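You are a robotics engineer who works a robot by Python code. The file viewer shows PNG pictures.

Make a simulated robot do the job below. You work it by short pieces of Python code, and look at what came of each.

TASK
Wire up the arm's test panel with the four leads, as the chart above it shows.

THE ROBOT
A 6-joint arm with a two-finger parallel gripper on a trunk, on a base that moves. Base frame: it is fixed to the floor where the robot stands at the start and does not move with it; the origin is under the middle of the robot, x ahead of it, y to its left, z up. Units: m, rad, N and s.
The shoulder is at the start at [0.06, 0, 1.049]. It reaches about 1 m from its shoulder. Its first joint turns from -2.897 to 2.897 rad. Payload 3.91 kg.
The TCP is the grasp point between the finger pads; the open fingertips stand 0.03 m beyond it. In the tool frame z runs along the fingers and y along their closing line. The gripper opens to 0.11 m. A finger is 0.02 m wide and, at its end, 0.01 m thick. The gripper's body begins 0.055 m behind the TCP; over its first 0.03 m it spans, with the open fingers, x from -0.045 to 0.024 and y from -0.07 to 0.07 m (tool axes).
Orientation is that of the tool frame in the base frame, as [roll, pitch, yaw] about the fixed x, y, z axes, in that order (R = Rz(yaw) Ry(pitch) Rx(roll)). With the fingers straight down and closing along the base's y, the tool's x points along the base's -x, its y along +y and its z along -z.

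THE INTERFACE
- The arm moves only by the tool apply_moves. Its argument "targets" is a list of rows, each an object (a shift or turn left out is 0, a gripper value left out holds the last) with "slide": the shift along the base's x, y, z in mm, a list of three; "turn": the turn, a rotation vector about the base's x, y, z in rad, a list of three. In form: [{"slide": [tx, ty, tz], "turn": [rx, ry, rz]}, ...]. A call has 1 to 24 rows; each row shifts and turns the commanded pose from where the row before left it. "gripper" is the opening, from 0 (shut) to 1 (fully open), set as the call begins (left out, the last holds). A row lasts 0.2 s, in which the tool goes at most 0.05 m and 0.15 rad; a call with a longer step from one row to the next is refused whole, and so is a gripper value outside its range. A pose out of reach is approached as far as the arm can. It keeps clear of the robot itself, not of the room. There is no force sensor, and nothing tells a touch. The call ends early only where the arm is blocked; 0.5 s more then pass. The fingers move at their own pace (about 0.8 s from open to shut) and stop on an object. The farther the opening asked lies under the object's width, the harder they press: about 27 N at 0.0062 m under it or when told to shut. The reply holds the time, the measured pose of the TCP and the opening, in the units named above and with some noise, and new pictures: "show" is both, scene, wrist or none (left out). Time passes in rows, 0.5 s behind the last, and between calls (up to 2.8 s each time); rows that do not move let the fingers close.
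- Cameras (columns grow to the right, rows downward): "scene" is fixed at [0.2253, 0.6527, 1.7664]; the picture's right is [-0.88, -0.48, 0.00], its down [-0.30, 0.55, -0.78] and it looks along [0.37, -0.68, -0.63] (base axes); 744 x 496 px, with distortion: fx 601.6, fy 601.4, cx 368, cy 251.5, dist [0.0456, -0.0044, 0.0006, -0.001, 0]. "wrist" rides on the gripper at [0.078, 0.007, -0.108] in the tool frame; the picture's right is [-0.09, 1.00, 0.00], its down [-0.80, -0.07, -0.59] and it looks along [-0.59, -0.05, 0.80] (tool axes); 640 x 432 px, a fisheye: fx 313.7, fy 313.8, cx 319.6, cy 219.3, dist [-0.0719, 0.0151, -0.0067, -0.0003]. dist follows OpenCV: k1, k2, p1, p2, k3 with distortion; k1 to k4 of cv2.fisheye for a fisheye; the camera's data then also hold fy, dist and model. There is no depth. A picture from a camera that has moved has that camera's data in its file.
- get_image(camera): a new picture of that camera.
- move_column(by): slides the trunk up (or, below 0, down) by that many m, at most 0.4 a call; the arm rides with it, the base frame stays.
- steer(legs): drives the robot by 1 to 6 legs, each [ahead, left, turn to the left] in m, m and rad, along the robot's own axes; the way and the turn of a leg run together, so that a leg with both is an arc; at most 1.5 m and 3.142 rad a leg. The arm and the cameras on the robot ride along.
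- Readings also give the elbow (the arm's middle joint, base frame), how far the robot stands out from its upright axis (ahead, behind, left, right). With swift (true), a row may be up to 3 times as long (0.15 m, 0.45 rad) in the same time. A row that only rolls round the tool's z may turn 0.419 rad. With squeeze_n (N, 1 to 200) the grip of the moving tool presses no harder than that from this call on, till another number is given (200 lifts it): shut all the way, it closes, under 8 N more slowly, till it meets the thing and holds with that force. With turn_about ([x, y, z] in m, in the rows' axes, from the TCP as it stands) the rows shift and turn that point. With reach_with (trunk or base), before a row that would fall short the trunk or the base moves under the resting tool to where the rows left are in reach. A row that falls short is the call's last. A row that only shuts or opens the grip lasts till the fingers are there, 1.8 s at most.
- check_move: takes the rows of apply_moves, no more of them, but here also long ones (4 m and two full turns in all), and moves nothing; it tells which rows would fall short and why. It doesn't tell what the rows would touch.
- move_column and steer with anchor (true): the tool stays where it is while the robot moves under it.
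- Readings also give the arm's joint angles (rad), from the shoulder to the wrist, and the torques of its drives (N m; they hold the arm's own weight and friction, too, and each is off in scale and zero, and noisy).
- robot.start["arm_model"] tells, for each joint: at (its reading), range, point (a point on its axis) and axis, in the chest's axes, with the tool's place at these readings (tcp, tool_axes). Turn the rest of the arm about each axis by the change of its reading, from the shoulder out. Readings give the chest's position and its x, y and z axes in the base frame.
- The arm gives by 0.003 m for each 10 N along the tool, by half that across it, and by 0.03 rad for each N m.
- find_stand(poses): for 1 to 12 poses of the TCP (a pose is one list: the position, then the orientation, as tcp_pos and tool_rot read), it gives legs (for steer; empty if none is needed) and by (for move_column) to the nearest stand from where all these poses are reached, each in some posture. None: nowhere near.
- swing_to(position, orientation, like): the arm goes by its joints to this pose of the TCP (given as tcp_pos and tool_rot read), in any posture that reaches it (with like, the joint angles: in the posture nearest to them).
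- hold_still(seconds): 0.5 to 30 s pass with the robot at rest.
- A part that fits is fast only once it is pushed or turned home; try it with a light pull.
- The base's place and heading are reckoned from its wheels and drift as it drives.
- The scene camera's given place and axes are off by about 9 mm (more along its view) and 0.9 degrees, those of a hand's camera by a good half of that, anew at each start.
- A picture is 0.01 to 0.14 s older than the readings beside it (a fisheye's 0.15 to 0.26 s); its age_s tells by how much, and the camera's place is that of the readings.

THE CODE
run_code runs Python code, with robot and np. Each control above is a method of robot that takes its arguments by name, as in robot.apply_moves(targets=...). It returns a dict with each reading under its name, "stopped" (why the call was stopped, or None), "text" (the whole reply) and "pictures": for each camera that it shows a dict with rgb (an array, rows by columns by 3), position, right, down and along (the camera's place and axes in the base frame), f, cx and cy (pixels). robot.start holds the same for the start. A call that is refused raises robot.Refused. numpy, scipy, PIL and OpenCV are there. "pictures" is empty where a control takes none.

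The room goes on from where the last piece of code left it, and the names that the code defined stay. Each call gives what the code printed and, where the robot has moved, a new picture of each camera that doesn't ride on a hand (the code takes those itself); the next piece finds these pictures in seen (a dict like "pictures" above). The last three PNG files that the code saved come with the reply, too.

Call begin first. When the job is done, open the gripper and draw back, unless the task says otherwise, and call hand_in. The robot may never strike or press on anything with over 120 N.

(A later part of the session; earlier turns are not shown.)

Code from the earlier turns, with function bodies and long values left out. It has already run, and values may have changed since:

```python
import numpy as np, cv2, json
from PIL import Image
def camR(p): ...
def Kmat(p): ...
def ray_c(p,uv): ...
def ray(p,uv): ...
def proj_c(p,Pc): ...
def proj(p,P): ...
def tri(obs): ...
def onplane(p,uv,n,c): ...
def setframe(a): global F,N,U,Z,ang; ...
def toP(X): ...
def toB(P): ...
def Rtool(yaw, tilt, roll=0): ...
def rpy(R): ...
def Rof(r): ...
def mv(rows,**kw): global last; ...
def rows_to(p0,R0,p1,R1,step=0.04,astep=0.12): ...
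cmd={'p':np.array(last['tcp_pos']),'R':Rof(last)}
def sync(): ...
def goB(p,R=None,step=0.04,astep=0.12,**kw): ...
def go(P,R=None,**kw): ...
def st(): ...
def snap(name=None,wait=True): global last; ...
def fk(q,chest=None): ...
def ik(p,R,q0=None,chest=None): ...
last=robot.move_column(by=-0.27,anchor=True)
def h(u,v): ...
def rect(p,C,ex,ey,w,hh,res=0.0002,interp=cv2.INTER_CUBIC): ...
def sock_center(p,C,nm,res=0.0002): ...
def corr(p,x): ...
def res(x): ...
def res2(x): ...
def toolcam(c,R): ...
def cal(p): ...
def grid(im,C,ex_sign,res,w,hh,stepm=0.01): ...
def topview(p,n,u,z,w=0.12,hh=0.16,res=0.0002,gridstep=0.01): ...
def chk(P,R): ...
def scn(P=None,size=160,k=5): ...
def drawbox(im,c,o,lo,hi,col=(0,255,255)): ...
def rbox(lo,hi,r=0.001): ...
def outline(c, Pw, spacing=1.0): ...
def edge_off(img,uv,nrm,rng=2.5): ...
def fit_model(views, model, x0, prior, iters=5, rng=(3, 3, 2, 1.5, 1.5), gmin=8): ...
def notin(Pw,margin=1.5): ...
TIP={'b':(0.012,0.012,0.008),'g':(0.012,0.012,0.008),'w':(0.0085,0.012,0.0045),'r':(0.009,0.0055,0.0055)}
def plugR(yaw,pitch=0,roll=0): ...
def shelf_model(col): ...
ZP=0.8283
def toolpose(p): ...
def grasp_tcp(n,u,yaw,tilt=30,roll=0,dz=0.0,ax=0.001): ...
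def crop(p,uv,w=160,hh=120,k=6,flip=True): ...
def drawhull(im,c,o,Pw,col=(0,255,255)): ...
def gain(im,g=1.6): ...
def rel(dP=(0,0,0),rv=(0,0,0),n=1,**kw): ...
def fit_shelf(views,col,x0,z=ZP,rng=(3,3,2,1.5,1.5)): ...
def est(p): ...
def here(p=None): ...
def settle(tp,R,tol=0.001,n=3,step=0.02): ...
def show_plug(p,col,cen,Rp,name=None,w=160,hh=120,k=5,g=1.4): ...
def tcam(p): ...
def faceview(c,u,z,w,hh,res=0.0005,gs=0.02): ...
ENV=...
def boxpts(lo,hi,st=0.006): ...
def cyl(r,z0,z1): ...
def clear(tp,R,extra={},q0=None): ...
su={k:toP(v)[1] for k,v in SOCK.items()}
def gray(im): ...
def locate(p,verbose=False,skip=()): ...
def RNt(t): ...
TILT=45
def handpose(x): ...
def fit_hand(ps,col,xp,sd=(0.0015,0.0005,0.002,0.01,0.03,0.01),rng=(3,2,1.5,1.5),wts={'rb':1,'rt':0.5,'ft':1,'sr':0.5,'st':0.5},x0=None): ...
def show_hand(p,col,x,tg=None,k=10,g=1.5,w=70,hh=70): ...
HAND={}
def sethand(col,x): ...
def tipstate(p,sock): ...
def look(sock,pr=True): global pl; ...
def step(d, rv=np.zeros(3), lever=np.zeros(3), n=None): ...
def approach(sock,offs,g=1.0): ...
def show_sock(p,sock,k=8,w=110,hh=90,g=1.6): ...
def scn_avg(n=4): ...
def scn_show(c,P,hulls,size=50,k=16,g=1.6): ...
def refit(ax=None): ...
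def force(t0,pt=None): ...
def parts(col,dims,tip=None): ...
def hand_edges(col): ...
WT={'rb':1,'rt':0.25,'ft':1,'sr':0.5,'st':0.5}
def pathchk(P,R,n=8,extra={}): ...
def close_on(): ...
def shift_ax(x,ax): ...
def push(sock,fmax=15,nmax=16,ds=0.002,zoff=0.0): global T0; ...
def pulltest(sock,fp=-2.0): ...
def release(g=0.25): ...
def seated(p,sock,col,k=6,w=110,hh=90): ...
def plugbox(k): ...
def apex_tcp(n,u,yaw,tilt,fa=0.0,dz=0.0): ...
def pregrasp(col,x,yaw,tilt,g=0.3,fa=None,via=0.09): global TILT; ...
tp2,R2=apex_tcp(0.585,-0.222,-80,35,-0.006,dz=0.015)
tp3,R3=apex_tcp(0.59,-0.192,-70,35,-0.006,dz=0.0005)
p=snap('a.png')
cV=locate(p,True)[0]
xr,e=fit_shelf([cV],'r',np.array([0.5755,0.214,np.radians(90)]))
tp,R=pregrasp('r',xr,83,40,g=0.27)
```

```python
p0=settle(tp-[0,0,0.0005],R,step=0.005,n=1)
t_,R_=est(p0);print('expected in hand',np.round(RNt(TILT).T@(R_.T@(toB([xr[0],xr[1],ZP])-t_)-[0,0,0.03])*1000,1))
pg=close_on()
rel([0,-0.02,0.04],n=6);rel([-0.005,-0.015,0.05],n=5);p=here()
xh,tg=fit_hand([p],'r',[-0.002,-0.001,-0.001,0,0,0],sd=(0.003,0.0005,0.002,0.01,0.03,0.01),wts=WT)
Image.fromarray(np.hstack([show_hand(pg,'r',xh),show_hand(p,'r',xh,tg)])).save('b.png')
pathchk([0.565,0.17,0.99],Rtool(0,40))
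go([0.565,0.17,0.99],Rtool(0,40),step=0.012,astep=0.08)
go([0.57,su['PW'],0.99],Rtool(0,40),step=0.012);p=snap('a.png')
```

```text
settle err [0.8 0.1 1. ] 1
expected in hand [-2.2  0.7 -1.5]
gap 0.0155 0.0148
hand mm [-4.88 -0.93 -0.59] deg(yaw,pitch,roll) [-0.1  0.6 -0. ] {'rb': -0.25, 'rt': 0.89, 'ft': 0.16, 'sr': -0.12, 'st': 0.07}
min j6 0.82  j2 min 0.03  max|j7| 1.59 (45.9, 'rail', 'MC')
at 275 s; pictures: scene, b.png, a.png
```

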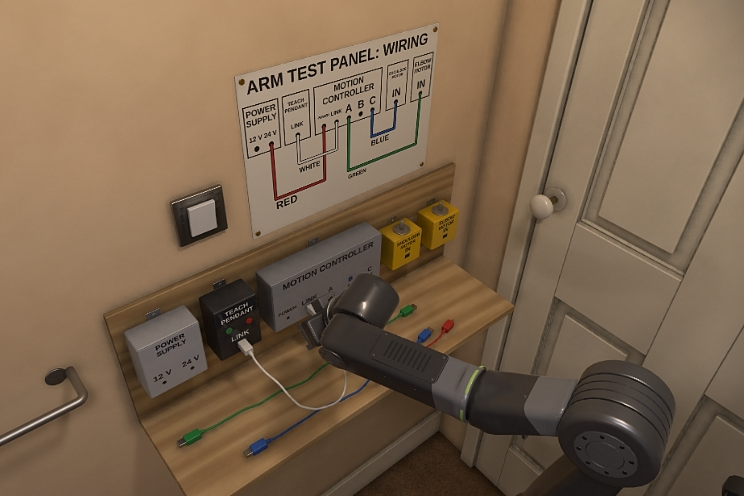

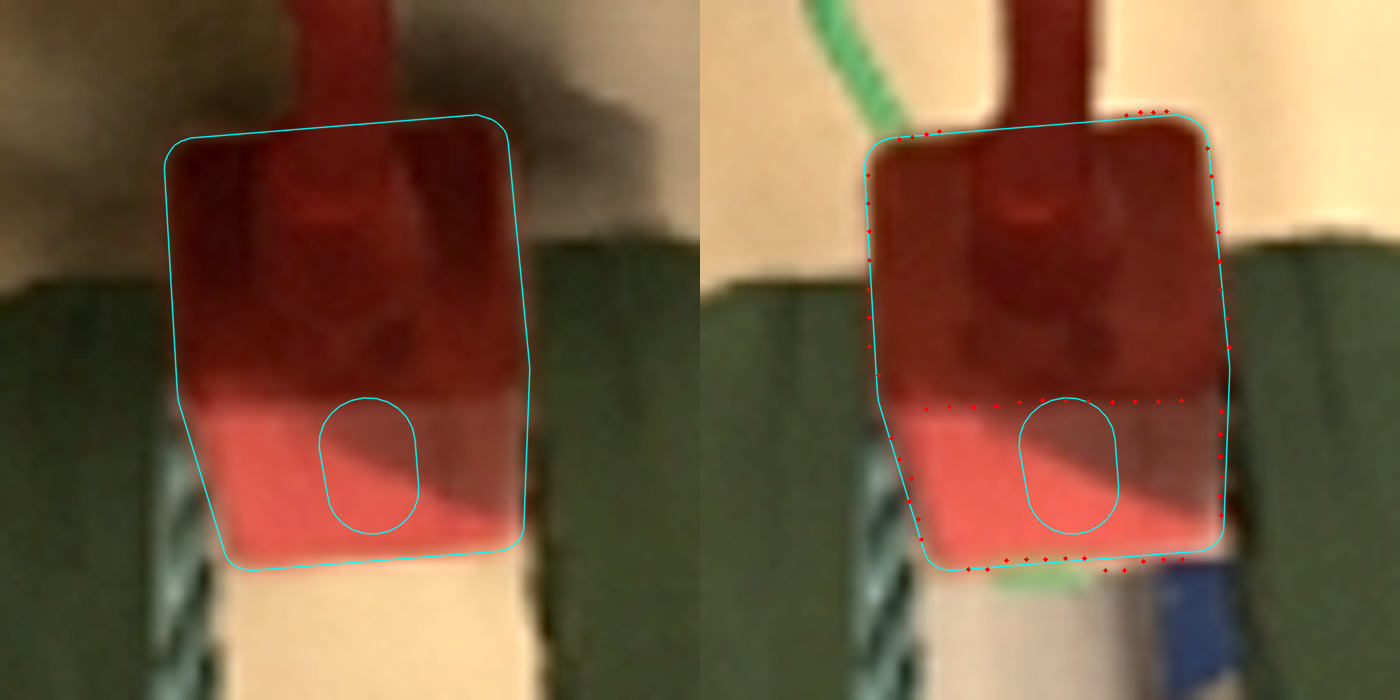

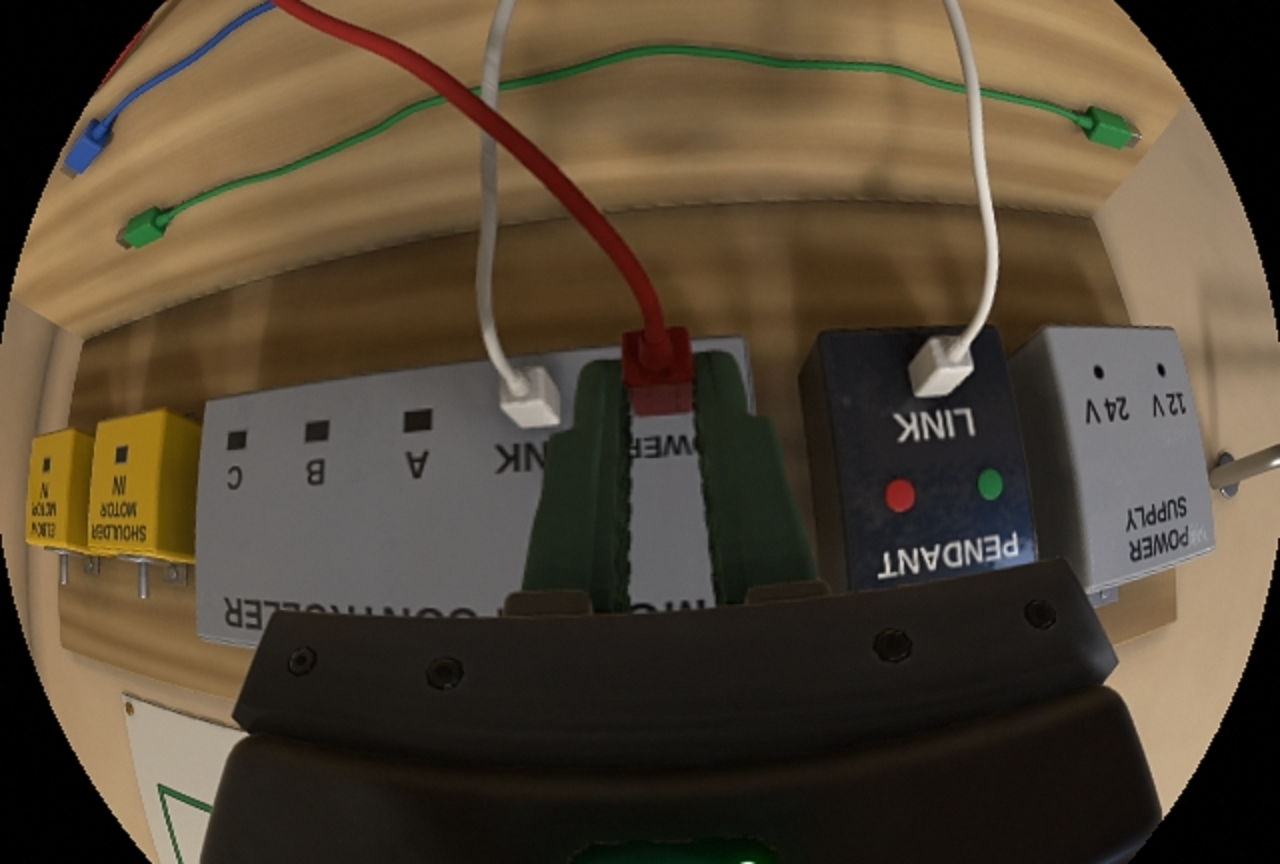

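```python
xh,tg=fit_hand([p],'r',[-0.003,-0.001,-0.001,0,0,0],sd=(0.003,0.0005,0.002,0.01,0.03,0.01),wts=WT)
i1=show_hand(p,'r',xh,tg)
sethand('r',shift_ax(xh,-0.0025));print(HAND['x'])
approach('PW',[-0.024,-0.018,-0.013,-0.009,-0.006])
i2=show_sock(pl,'PW',k=7,w=120,hh=100)
push('PW');refit()
Image.fromarray(np.hstack([i1,show_sock(pl,'PW',k=7,w=120,hh=100)])).save('b.png')
```

```text
hand mm [-4.48 -1.02 -0.73] deg(yaw,pitch,roll) [-0.2  1.5  0. ] {'rb': -0.43, 'rt': 0.92, 'ft': -0.02, 'sr': -0.17, 'st': 0.15}
[-0.0025 -0.0011 -0.0014 -0.003   0.027   0.0003]
tip n,u,z mm [-52.24  -3.3   17.07] rot deg [ 0.05  1.57 -0.51] marks 12 0.06 gap 0.0148 tq [-0.03, -8.57, 0.14, -9.4, -1.12, -0.68, 0.0]
tip n,u,z mm [-22.91   1.04  -0.18] rot deg [ 0.18  0.24 -0.01] marks 11 0.07 gap 0.0148 tq [0.24, -10.65, -0.13, -9.06, -1.08, -0.68, 0.0]
tip n,u,z mm [-18.28  -0.51   0.11] rot deg [-0.13 -0.11 -0.02] marks 11 0.08 gap 0.0148 tq [-0.07, -10.95, -0.29, -9.16, -1.08, -0.6, 0.01]
tip n,u,z mm [-12.35  -0.01  -0.58] rot deg [-0.13 -0.15 -0.01] marks 11 0.07 gap 0.0148 tq [0.27, -11.1, -0.07, -8.9, -1.09, -0.68, 0.01]
tip n,u,z mm [-9.27  0.12  0.48] rot deg [-0.13 -0.17 -0.01] marks 11 0.07 gap 0.0148 tq [0.14, -11.32, -0.22, -9.06, -1.05, -0.69, 0.02]
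tip n,u,z mm [-5.89  0.35  0.03] rot deg [-0.14 -0.16 -0.01] marks 11 0.07 gap 0.0148 tq [0.25, -11.91, -0.09, -9.01, -1.08, -0.68, 0.02]
tip [-3.45  0.5   0.11] rot [-0.1 -0.1 -0. ] F [-0.1 -0.   0.2]
tip [-2.14 -0.18 -0.27] rot [-0.1 -0.2 -0. ] F [-0.9  0.4  0.8]
tip [-0.45 -0.26 -0.17] rot [-0.2 -0.1 -0. ] F [0.8 0.7 1. ]
tip [ 0.69 -0.25 -0.19] rot [-0.1 -0.1 -0. ] F [1.9 0.9 0.7]
tip [ 1.75 -0.27 -0.16] rot [-0.2  0.1 -0.1] F [4.  1.9 0.3]
tip [ 2.52 -0.27 -0.15] rot [-0.2  0.3 -0.1] F [6.6 1.1 0.2]
tip [ 3.38 -0.24 -0.13] rot [-0.2  0.3 -0.1] F [8.9 1.1 0.5]
tip [ 6.06 -0.28 -0.09] rot [-0.2  0.3 -0.1] F [8.  1.7 0.4]
tip [ 7.73 -0.28 -0.05] rot [-0.2  0.5 -0.1] F [8.1 1.6 1.8]
tip [ 7.95 -0.27 -0.06] rot [-0.1  0.5 -0.1] F [12.1  0.7  0.5]
tip [ 8.06 -0.26 -0.09] rot [-0.1  1.1 -0.1] F [18.8  1.   1.5]
hand mm [-2.5  -1.04 -1.52] deg(yaw,pitch,roll) [-0.2  0.8 -0.2] {'rb': -0.19, 'rt': 0.15, 'ft': -0.02, 'sr': -0.03, 'st': 0.13}
at 295 s; pictures: scene, b.png
```

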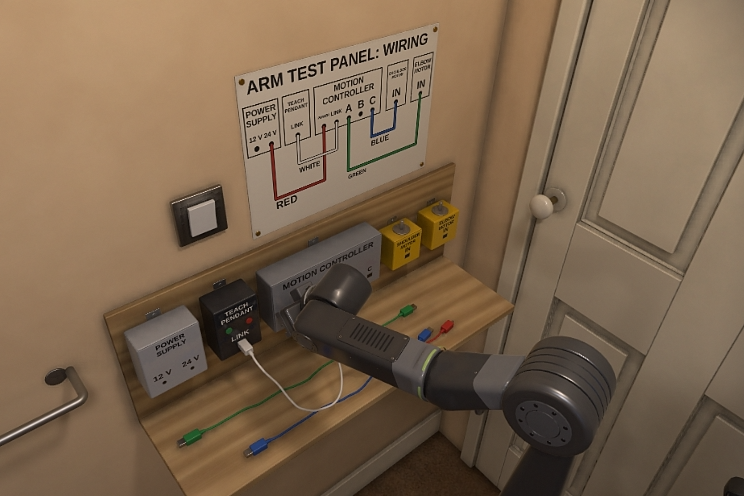

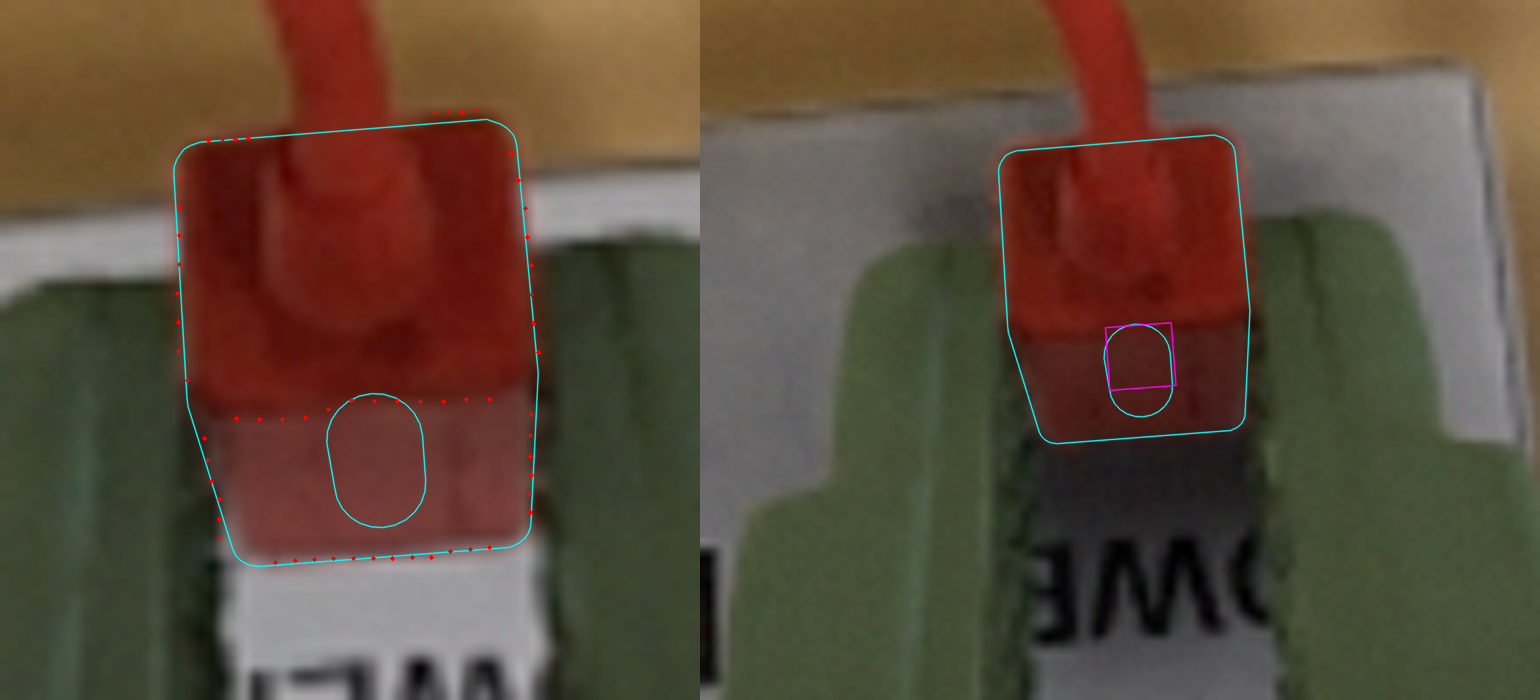

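```python
if pulltest('PW')<0.0006:
    release();ENV['pPW']=plugbox('PW')
    go([0.56,0.22,1.02],Rtool(30,30),gripper=0.6,step=0.02);p=snap()
    Image.fromarray(np.hstack([seated(p,'PW','r'),seated(p,'CL','w')])).save('c.png')
    go([0.54,0.02,0.99],Rtool(0,8));pv=snap('a.png');cV=locate(pv,True)[0]
    Image.fromarray(topview(cV,0.58,0.04,0.83,0.36,0.22,0.0003)).save('b.png')
```

```text
pull F [-4.   1.  -0.6] moved out mm 0.21
reseat F [ 6.2  1.8 -0. ] out mm 0.2
['CLt', 'A', 'C', 'SH', 'EL'] [ 0.6 -0.2  0.6  0.2  1.6  1.5] 0.06
at 312 s; pictures: scene, c.png, a.png, b.png
```

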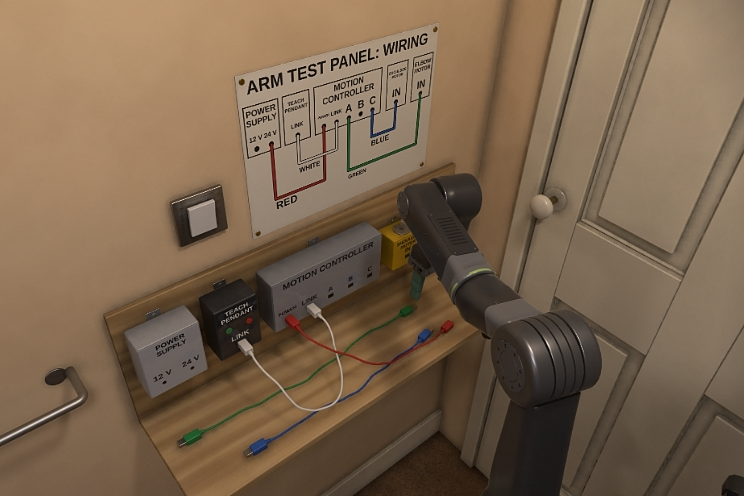

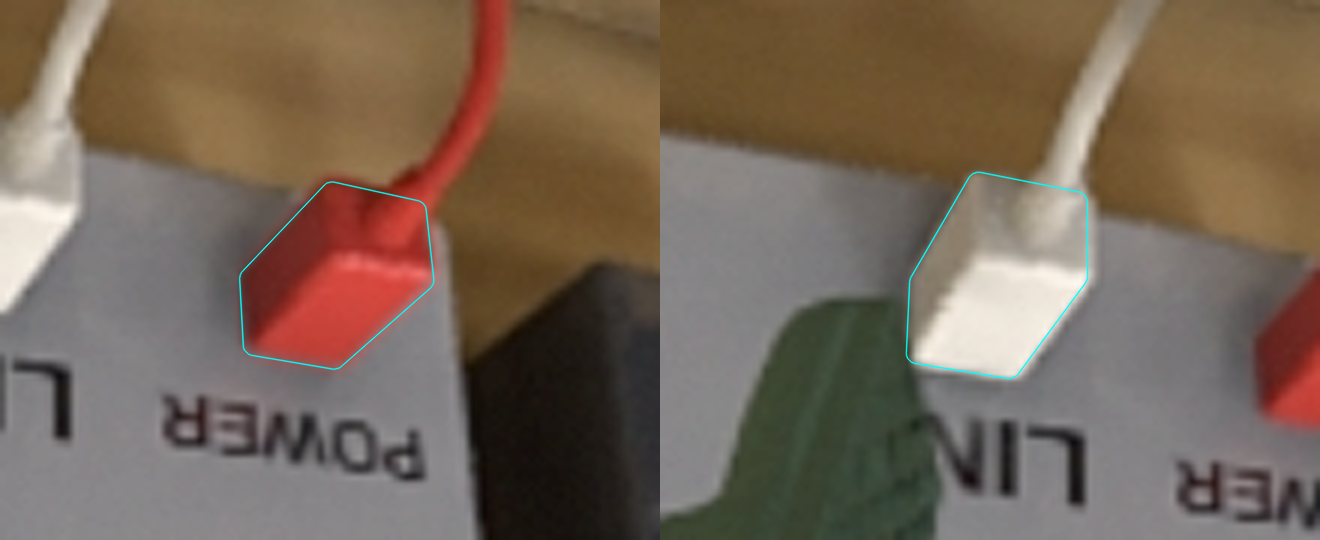

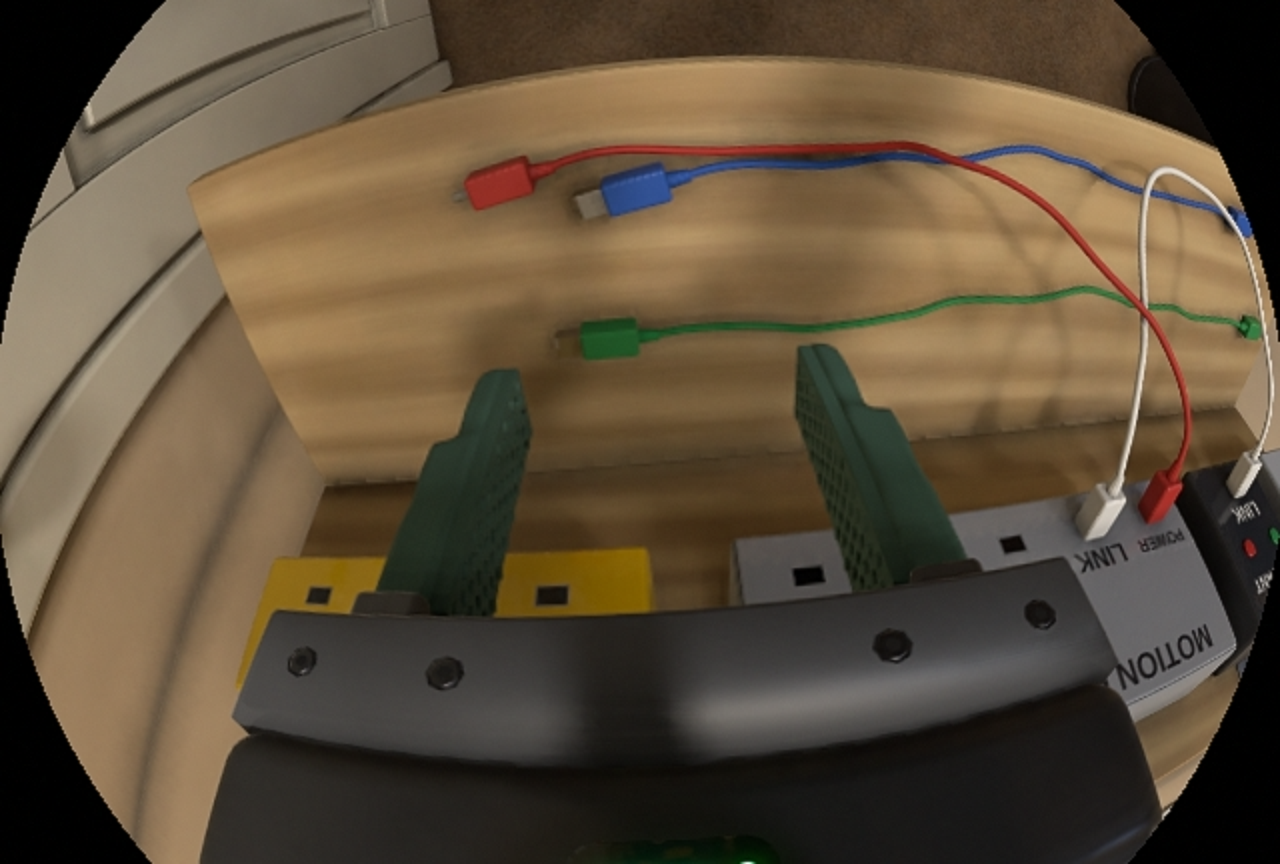

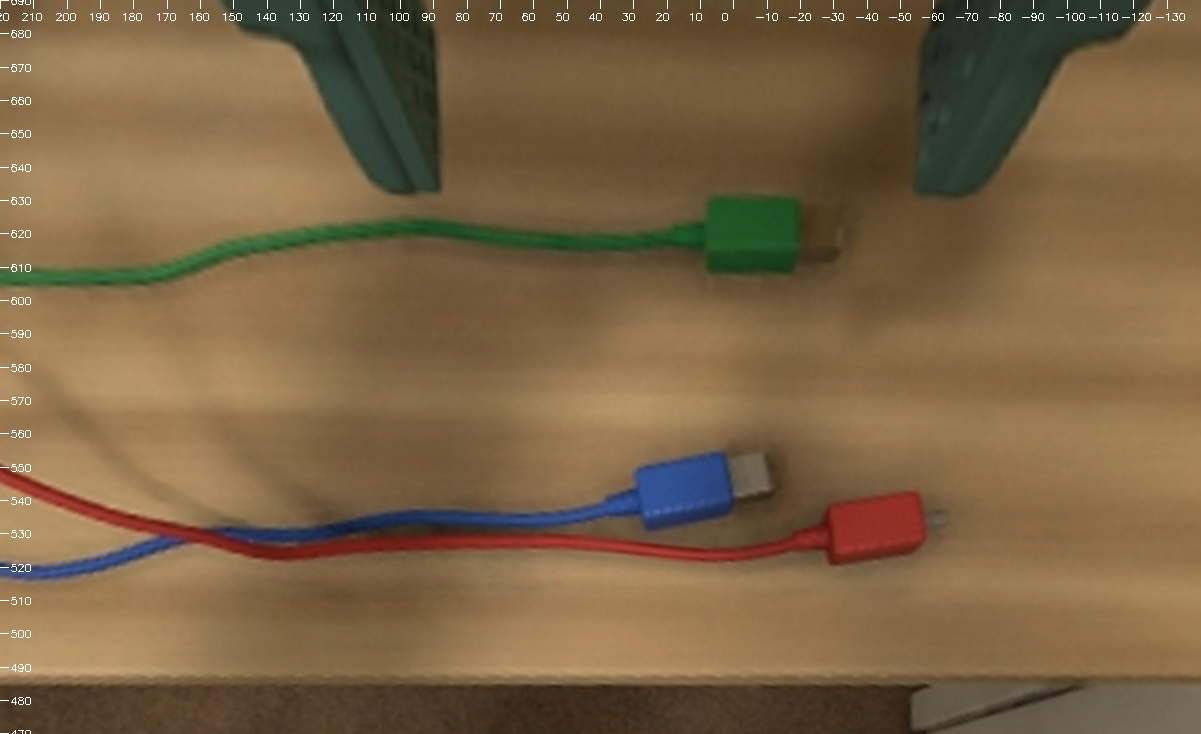

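```python
xr,e=fit_shelf([cV],'r',np.array([0.5325,-0.042,np.radians(-81)]));print(xr,np.degrees(xr[2]),e)
tp,R=pregrasp('r',xr,np.degrees(xr[2]),38,g=0.26)
```

```text
[ 0.532  -0.0422 -1.4161] -81.13614755903399 0.1191157425036477
clear (45.8, 'cam', 'shelf')
min j6 1.15  j2 min 0.19  max|j7| 1.58 (86.3, 'sensor', 'MC')
settle err [ 0.3 -0.2  0.4] 2
t 320.1 tcpP [ 0.5282 -0.0165  0.8644] err mm [-0.1  1.2  0.3] rot err [ 0.001  0.001 -0.001] gap 0.0287 q [0.567, 0.346, 0.0, 1.724, -0.775, 0.979, 1.649]
at 320 s; pictures: scene, b.png, a.png
```

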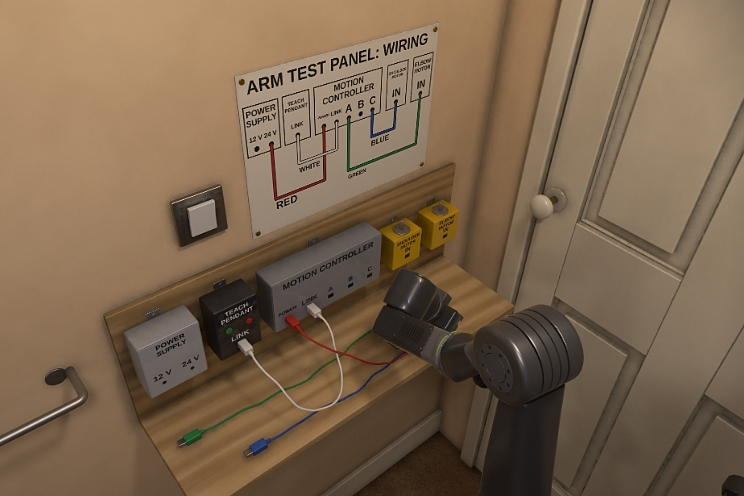

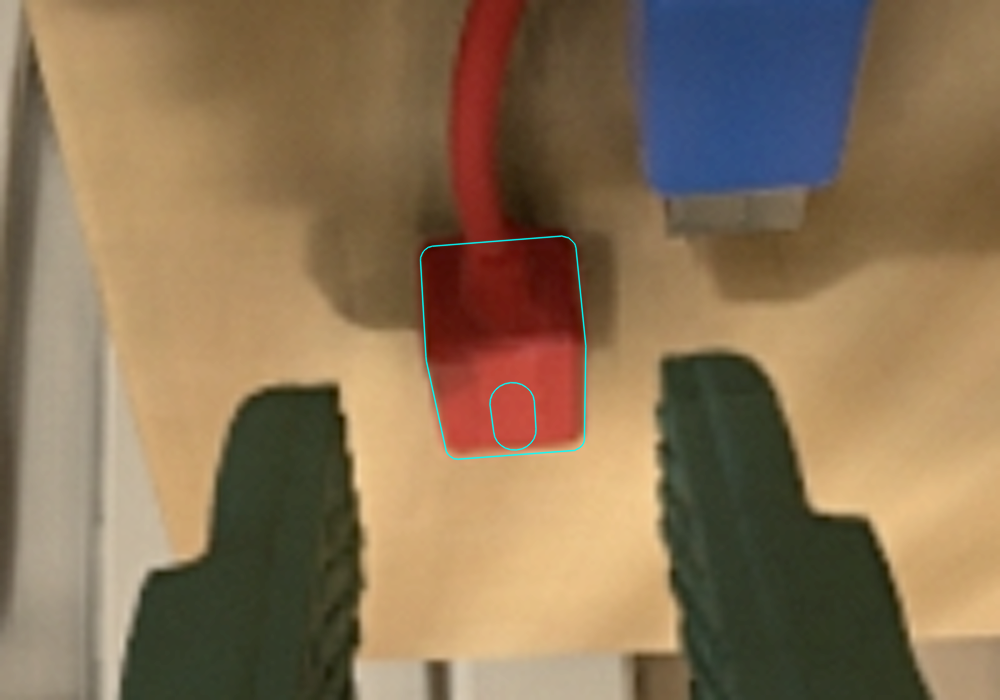

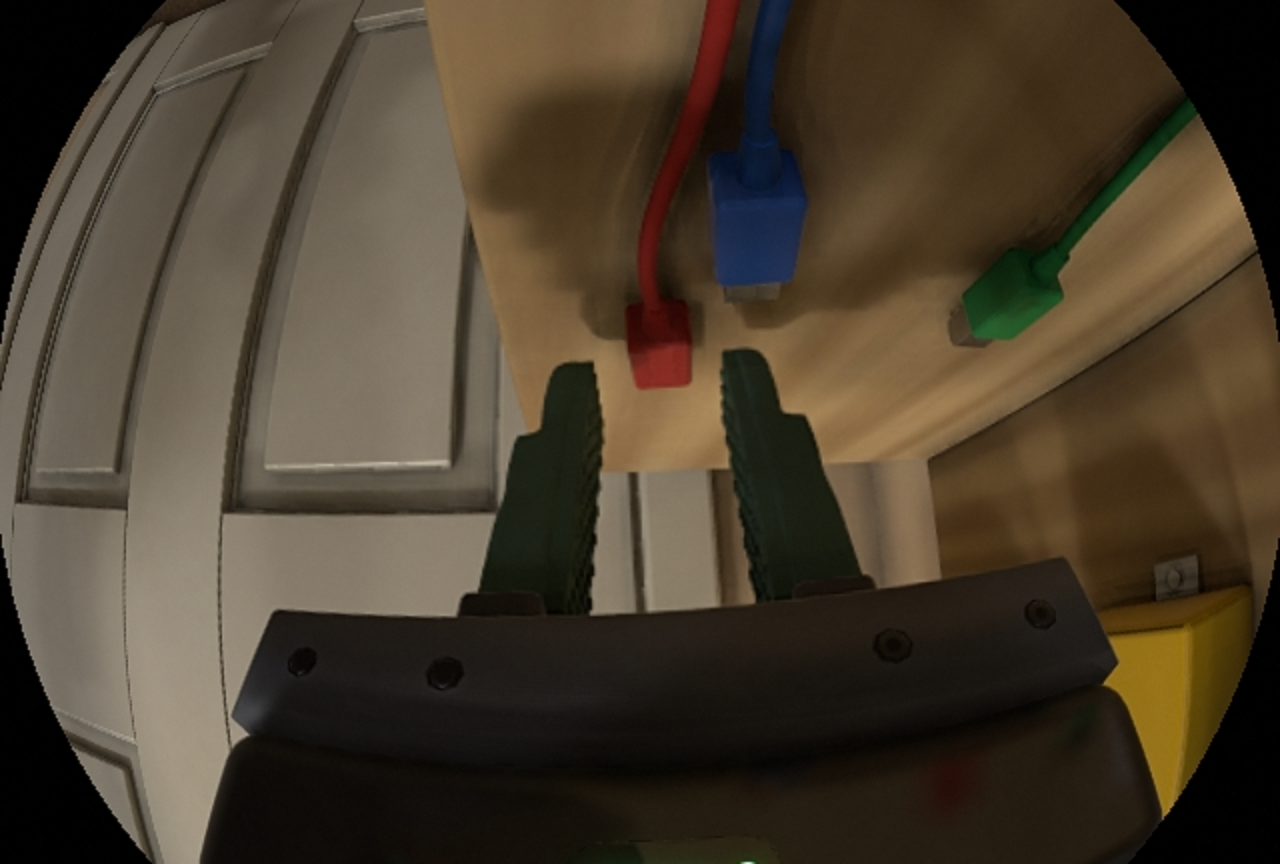

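```python
def grip(col,x):
    p0=settle(tp-[0,0,0.0005],R,step=0.005,n=1)
    t_,R_=est(p0);ex=RNt(TILT).T@(R_.T@(toB([x[0],x[1],ZP])-t_)-[0,0,0.03]);print('expected in hand',np.round(ex*1000,1))
    pg=close_on();return ex,pg
ex,pg=grip('r',xr)
goB(cmd['p']-0.05*cmd['R'][:,2],step=0.008);p=here()
xh,tg=fit_hand([p],'r',[-0.003,-0.001,-0.001,0,0,0],sd=(0.003,0.0005,0.002,0.01,0.03,0.01),wts=WT)
Image.fromarray(np.hstack([show_hand(pg,'r',xh),show_hand(p,'r',xh,tg)])).save('b.png')
for P,y in [([0.53,0.10,1.0],-30),([0.54,0.25,1.08],0)]:
    c_,j6=pathchk(P,Rtool(y,38));assert c_>10 and j6>0.3
    go(P,Rtool(y,38),step=0.012,astep=0.06)
p=snap('a.png');st();print(last['joint torques'])
```

```text
settle err [-0.8  0.2  1.1] 1
expected in hand [-1.7  0.7 -1.3]
gap 0.0155 0.0148
hand mm [-6.37 -1.04 -0.33] deg(yaw,pitch,roll) [-0.4  0.6  0.3] {'rb': -0.03, 'rt': 1.57, 'ft': 0.01, 'sr': -0.02, 'st': 0.26}
min j6 0.93  j2 min 0.01  max|j7| 1.54 (88.7, 'rail', 'MC')
min j6 0.96  j2 min -0.04  max|j7| 0.60 (122.9, 'rail', 'MC')
t 337.4 tcpP [0.5402 0.249  1.079 ] err mm [ 0.2 -1.  -1. ] rot err [ 0.007  0.002 -0.001] gap 0.0148 q [0.106, -0.03, 0.0, 1.414, -0.182, 1.121, 0.305]
[0.19, -6.99, -0.16, -9.4, -1.1, -0.66, 0.04]
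at 337 s; pictures: scene, b.png, a.png
```

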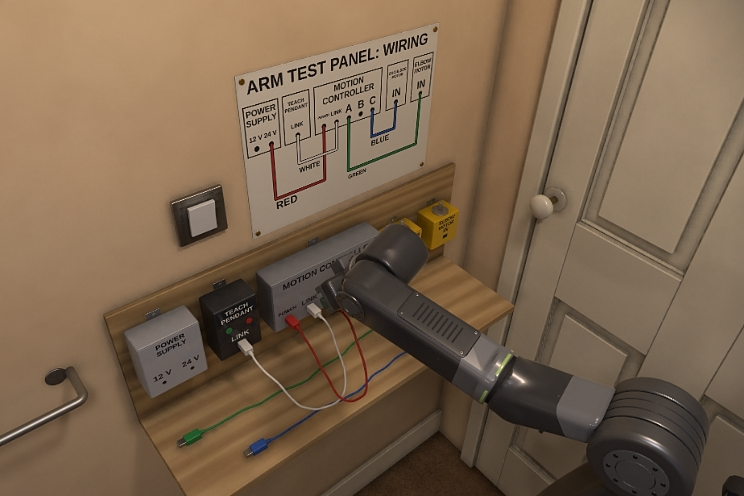

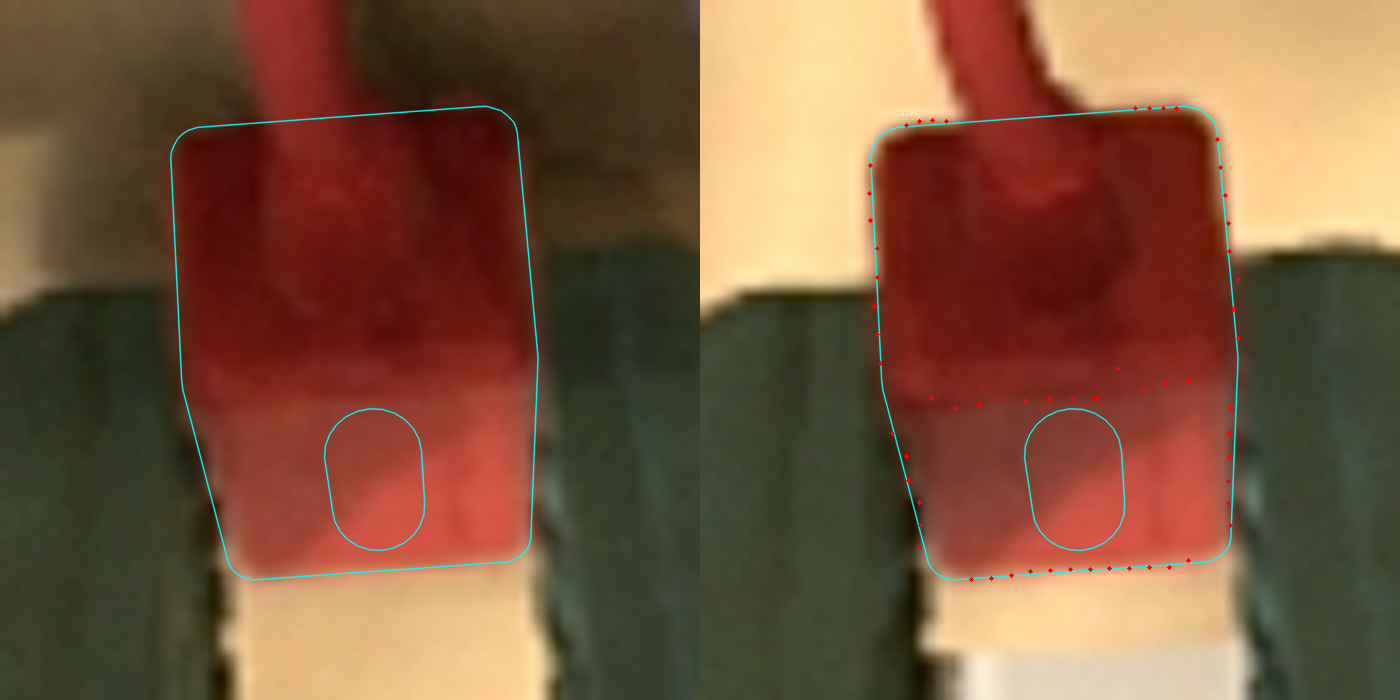

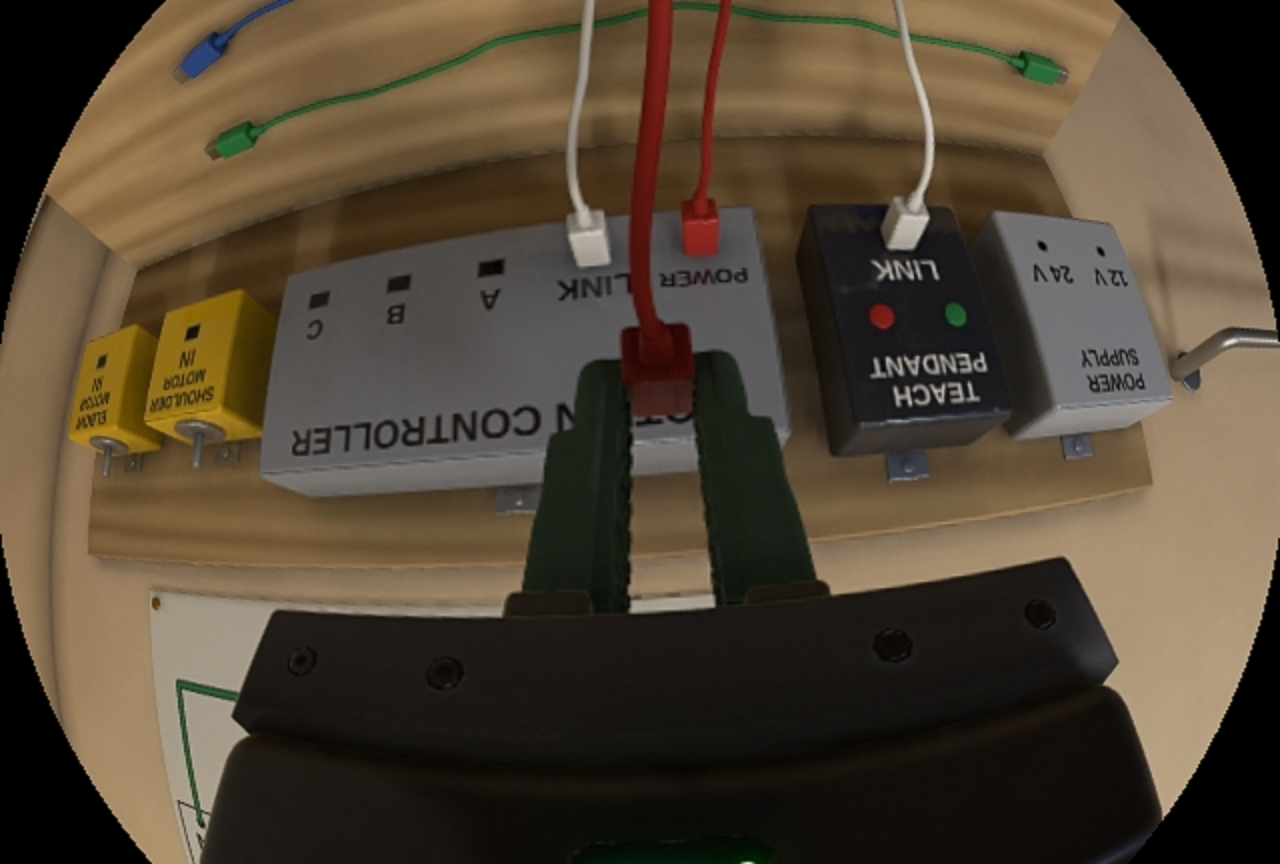

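```python
here(p)
for P,y in [([0.54,0.40,1.07],0),([0.57,su['24'],0.985],0)]:
    c_,j6=pathchk(P,Rtool(y,38));assert c_>10 and j6>0.3
    go(P,Rtool(y,38),step=0.01,astep=0.06)
p=snap('a.png');st();print(last['joint torques'])
xh,tg=fit_hand([p],'r',[-0.003,-0.001,-0.001,0,0,0],sd=(0.003,0.0005,0.002,0.01,0.03,0.01),wts=WT)
c,im,o=scn(toB([0.58,0.36,0.9]),200,4);Image.fromarray(np.hstack([gain(im,1.3)[:700],show_hand(p,'r',xh,tg)])).save('b.png')
```

```text
min j6 1.12  j2 min -0.03  max|j7| 0.76 (154.4, 'sensor', 'TP')
min j6 0.99  j2 min 0.09  max|j7| 0.96 (91.1, 'sensor', 'PS')
t 344.6 tcpP [0.5704 0.4687 0.9845] err mm [ 0.4  1.2 -0.5] rot err [-0.    -0.006 -0.001] gap 0.0148 q [-0.375, 0.237, 0.0, 1.468, -0.536, 0.988, 0.958]
[0.02, -13.59, -0.17, -9.12, -1.23, -0.4, -0.01]
hand mm [-4.92 -1.05 -0.9 ] deg(yaw,pitch,roll) [-0.2  0.   0.4] {'rb': -0.03, 'rt': 1.28, 'ft': 0.07, 'sr': -0.12, 'st': 0.09}
at 345 s; pictures: scene, a.png, b.png
```

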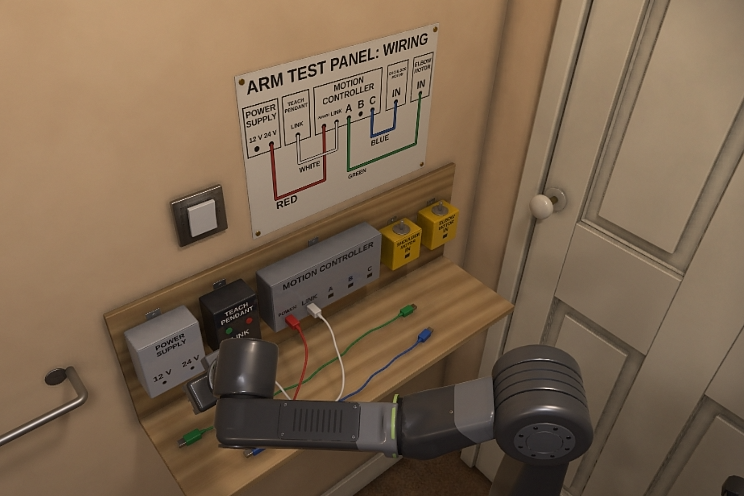

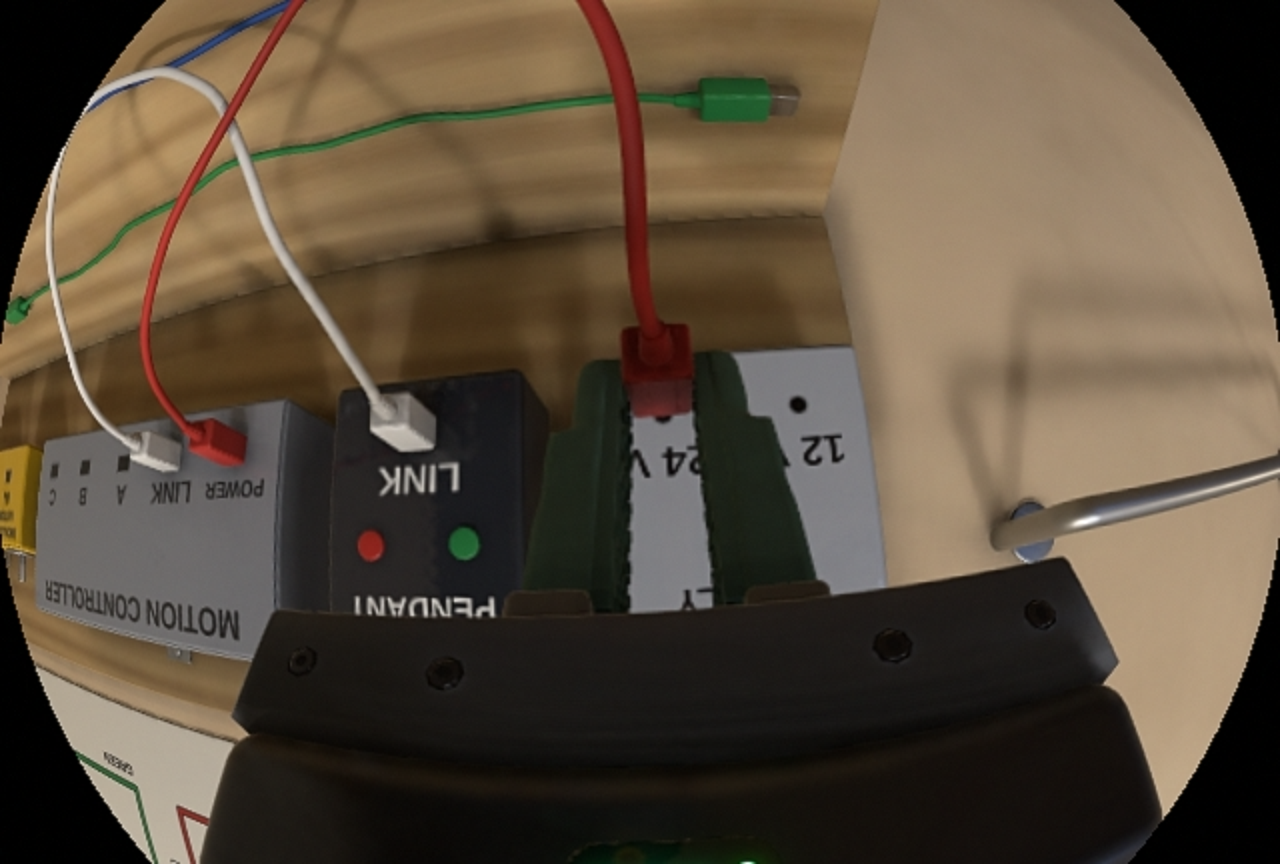

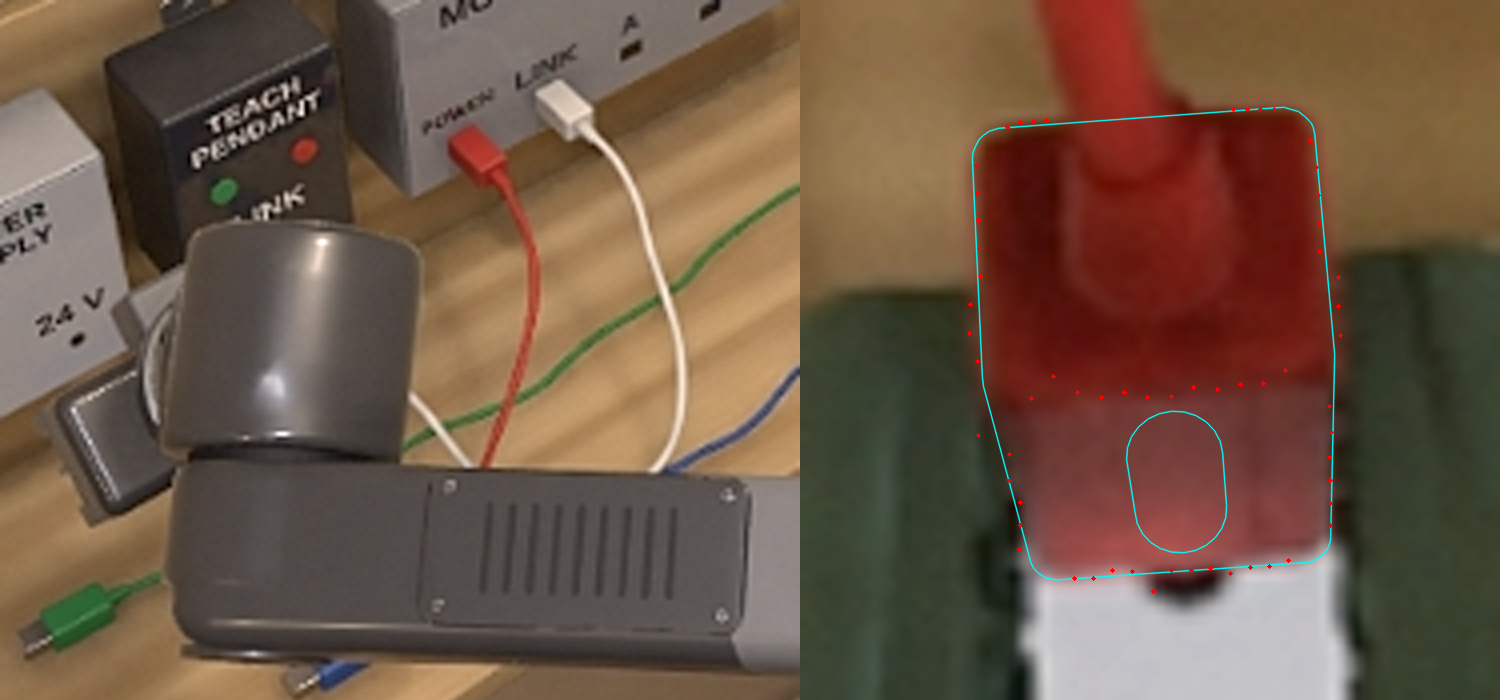

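```python
sethand('r',shift_ax(xh,-0.0023));print(HAND['x'])
approach('24',[-0.024,-0.018,-0.013,-0.009,-0.006]);locate(pl,True)
i1=show_sock(pl,'24',k=7,w=120,hh=100)
push('24');refit()
Image.fromarray(np.hstack([i1,show_sock(pl,'24',k=7,w=120,hh=100)])).save('b.png')
```

```text
[-0.0023 -0.0011 -0.002  -0.0026  0.0004  0.0069]
tip n,u,z mm [-52.28   0.73  13.76] rot deg [ 0.4  -0.26 -0.12] marks 4 0.05 gap 0.0148 tq [-0.07, -13.57, -0.33, -9.01, -1.23, -0.39, -0.03]
tip n,u,z mm [-22.61  -0.09  -0.95] rot deg [-0.05  0.06 -0.15] marks 4 0.05 gap 0.0148 tq [0.16, -15.39, -0.01, -8.87, -1.21, -0.41, 0.02]
tip n,u,z mm [-18.6    0.25   0.53] rot deg [-0.05  0.01 -0.13] marks 4 0.06 gap 0.0148 tq [0.13, -15.71, -0.11, -9.05, -1.21, -0.38, 0.02]
tip n,u,z mm [-13.67  -0.44  -0.16] rot deg [-0.05  0.07 -0.13] marks 4 0.06 gap 0.0148 tq [-0.21, -15.8, 0.04, -8.94, -1.21, -0.44, 0.02]
tip n,u,z mm [-8.6   0.14  0.46] rot deg [-0.03  0.15  0.43] marks 3 0.03 gap 0.0148 tq [0.07, -15.71, -0.28, -8.85, -1.21, -0.43, -0.01]
tip n,u,z mm [-5.85  0.21 -0.28] rot deg [-0.04  0.19  0.42] marks 3 0.03 gap 0.0148 tq [0.12, -16.26, -0.27, -8.85, -1.19, -0.43, -0.01]
['12', 'TLt', 'PWt'] [ 0.4  0.   0.8 -0.1  1.6 -0. ] 0.03
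tip [-3.57 -0.53 -0.03] rot [-0.1  0.2  0.4] F [-0.  -0.  -0.1]
tip [-1.62  0.11 -0.69] rot [-0.   0.1  0.4] F [ 0.1 -0.1 -0.1]
tip [ 0.51 -0.15 -0.25] rot [-0.1  0.2  0.3] F [0.8 0.3 0.1]
tip [ 1.93 -0.12 -0.28] rot [-0.1  0.4  0.2] F [2.2 1.6 1.3]
tip [ 3.21 -0.16 -0.27] rot [-0.1  0.4  0.3] F [4.  0.8 1.5]
tip [ 4.13 -0.17 -0.29] rot [-0.1  0.6  0.3] F [5.8 0.4 1.8]
tip [ 5.13 -0.17 -0.22] rot [-0.1  0.8  0.4] F [8.7 0.6 3.8]
tip [ 6.17 -0.18 -0.25] rot [-0.1  1.   0.3] F [11.8  0.9  2.5]
tip [10.02 -0.15 -0.32] rot [-0.1  0.8  0.3] F [9.3 1.  2.7]
tip [10.04 -0.16 -0.31] rot [-0.1  0.9  0.2] F [14.3  1.1  3. ]
tip [10.03 -0.16 -0.34] rot [-0.1  1.2  0.2] F [18.2  1.5  3.3]
hand mm [-2.31 -1.07 -2.04] deg(yaw,pitch,roll) [-0.3 -0.8  0.6] {'rb': -0.1, 'rt': 1.24, 'ft': -0.01, 'sr': -0.02, 'st': -0.05}
at 364 s; pictures: scene, b.png
```

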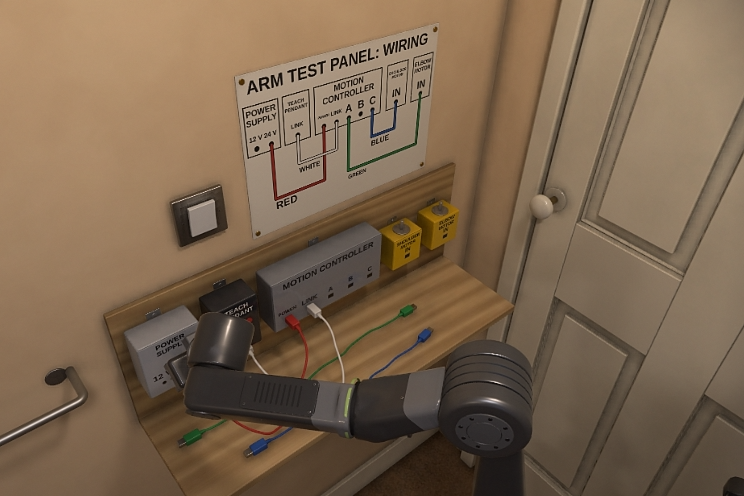

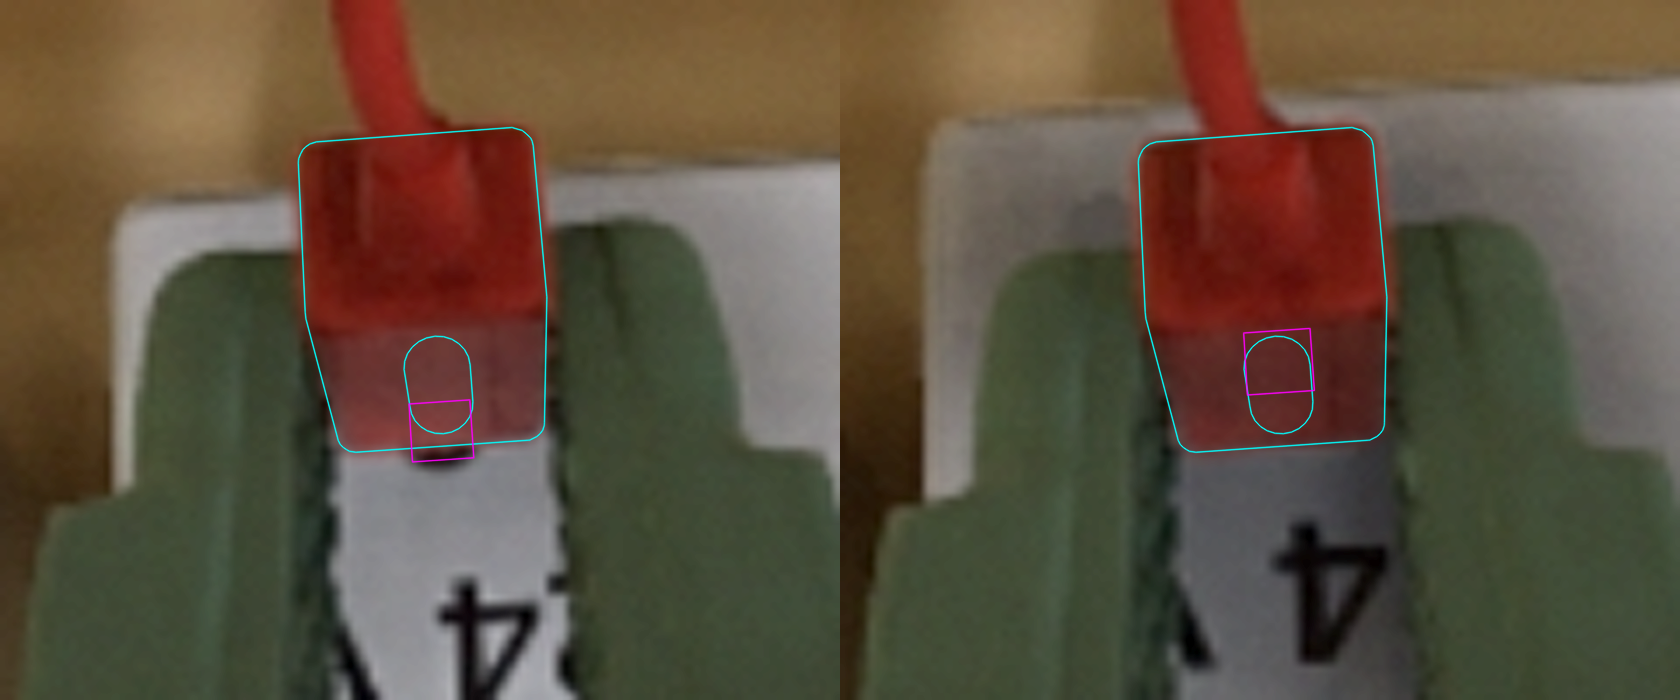

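```python
if pulltest('24')<0.0006:
    release();ENV['p24']=plugbox('24')
    go([0.57,0.47,1.02],Rtool(-30,30),gripper=0.8,step=0.02);p=snap('a.png')
    Image.fromarray(np.hstack([seated(p,'24','r'),seated(p,'TL','w')])).save('c.png')
    go([0.55,0.3,1.06],Rtool(0,20));go([0.54,0.02,0.99],Rtool(0,8));pv=snap();cV=locate(pv,True)[0]
    Image.fromarray(topview(cV,0.58,0.04,0.83,0.36,0.22,0.0003)).save('b.png')
```

```text
pull F [-3.   2.5  3.4] moved out mm -0.03
reseat F [6.1 2.2 4.7] out mm 0.01
['CLt', 'C'] [-0.4 -0.2 -0.2  0.1 -0.4 -1.2] 0.01
at 382 s; pictures: scene, a.png, c.png, b.png
```

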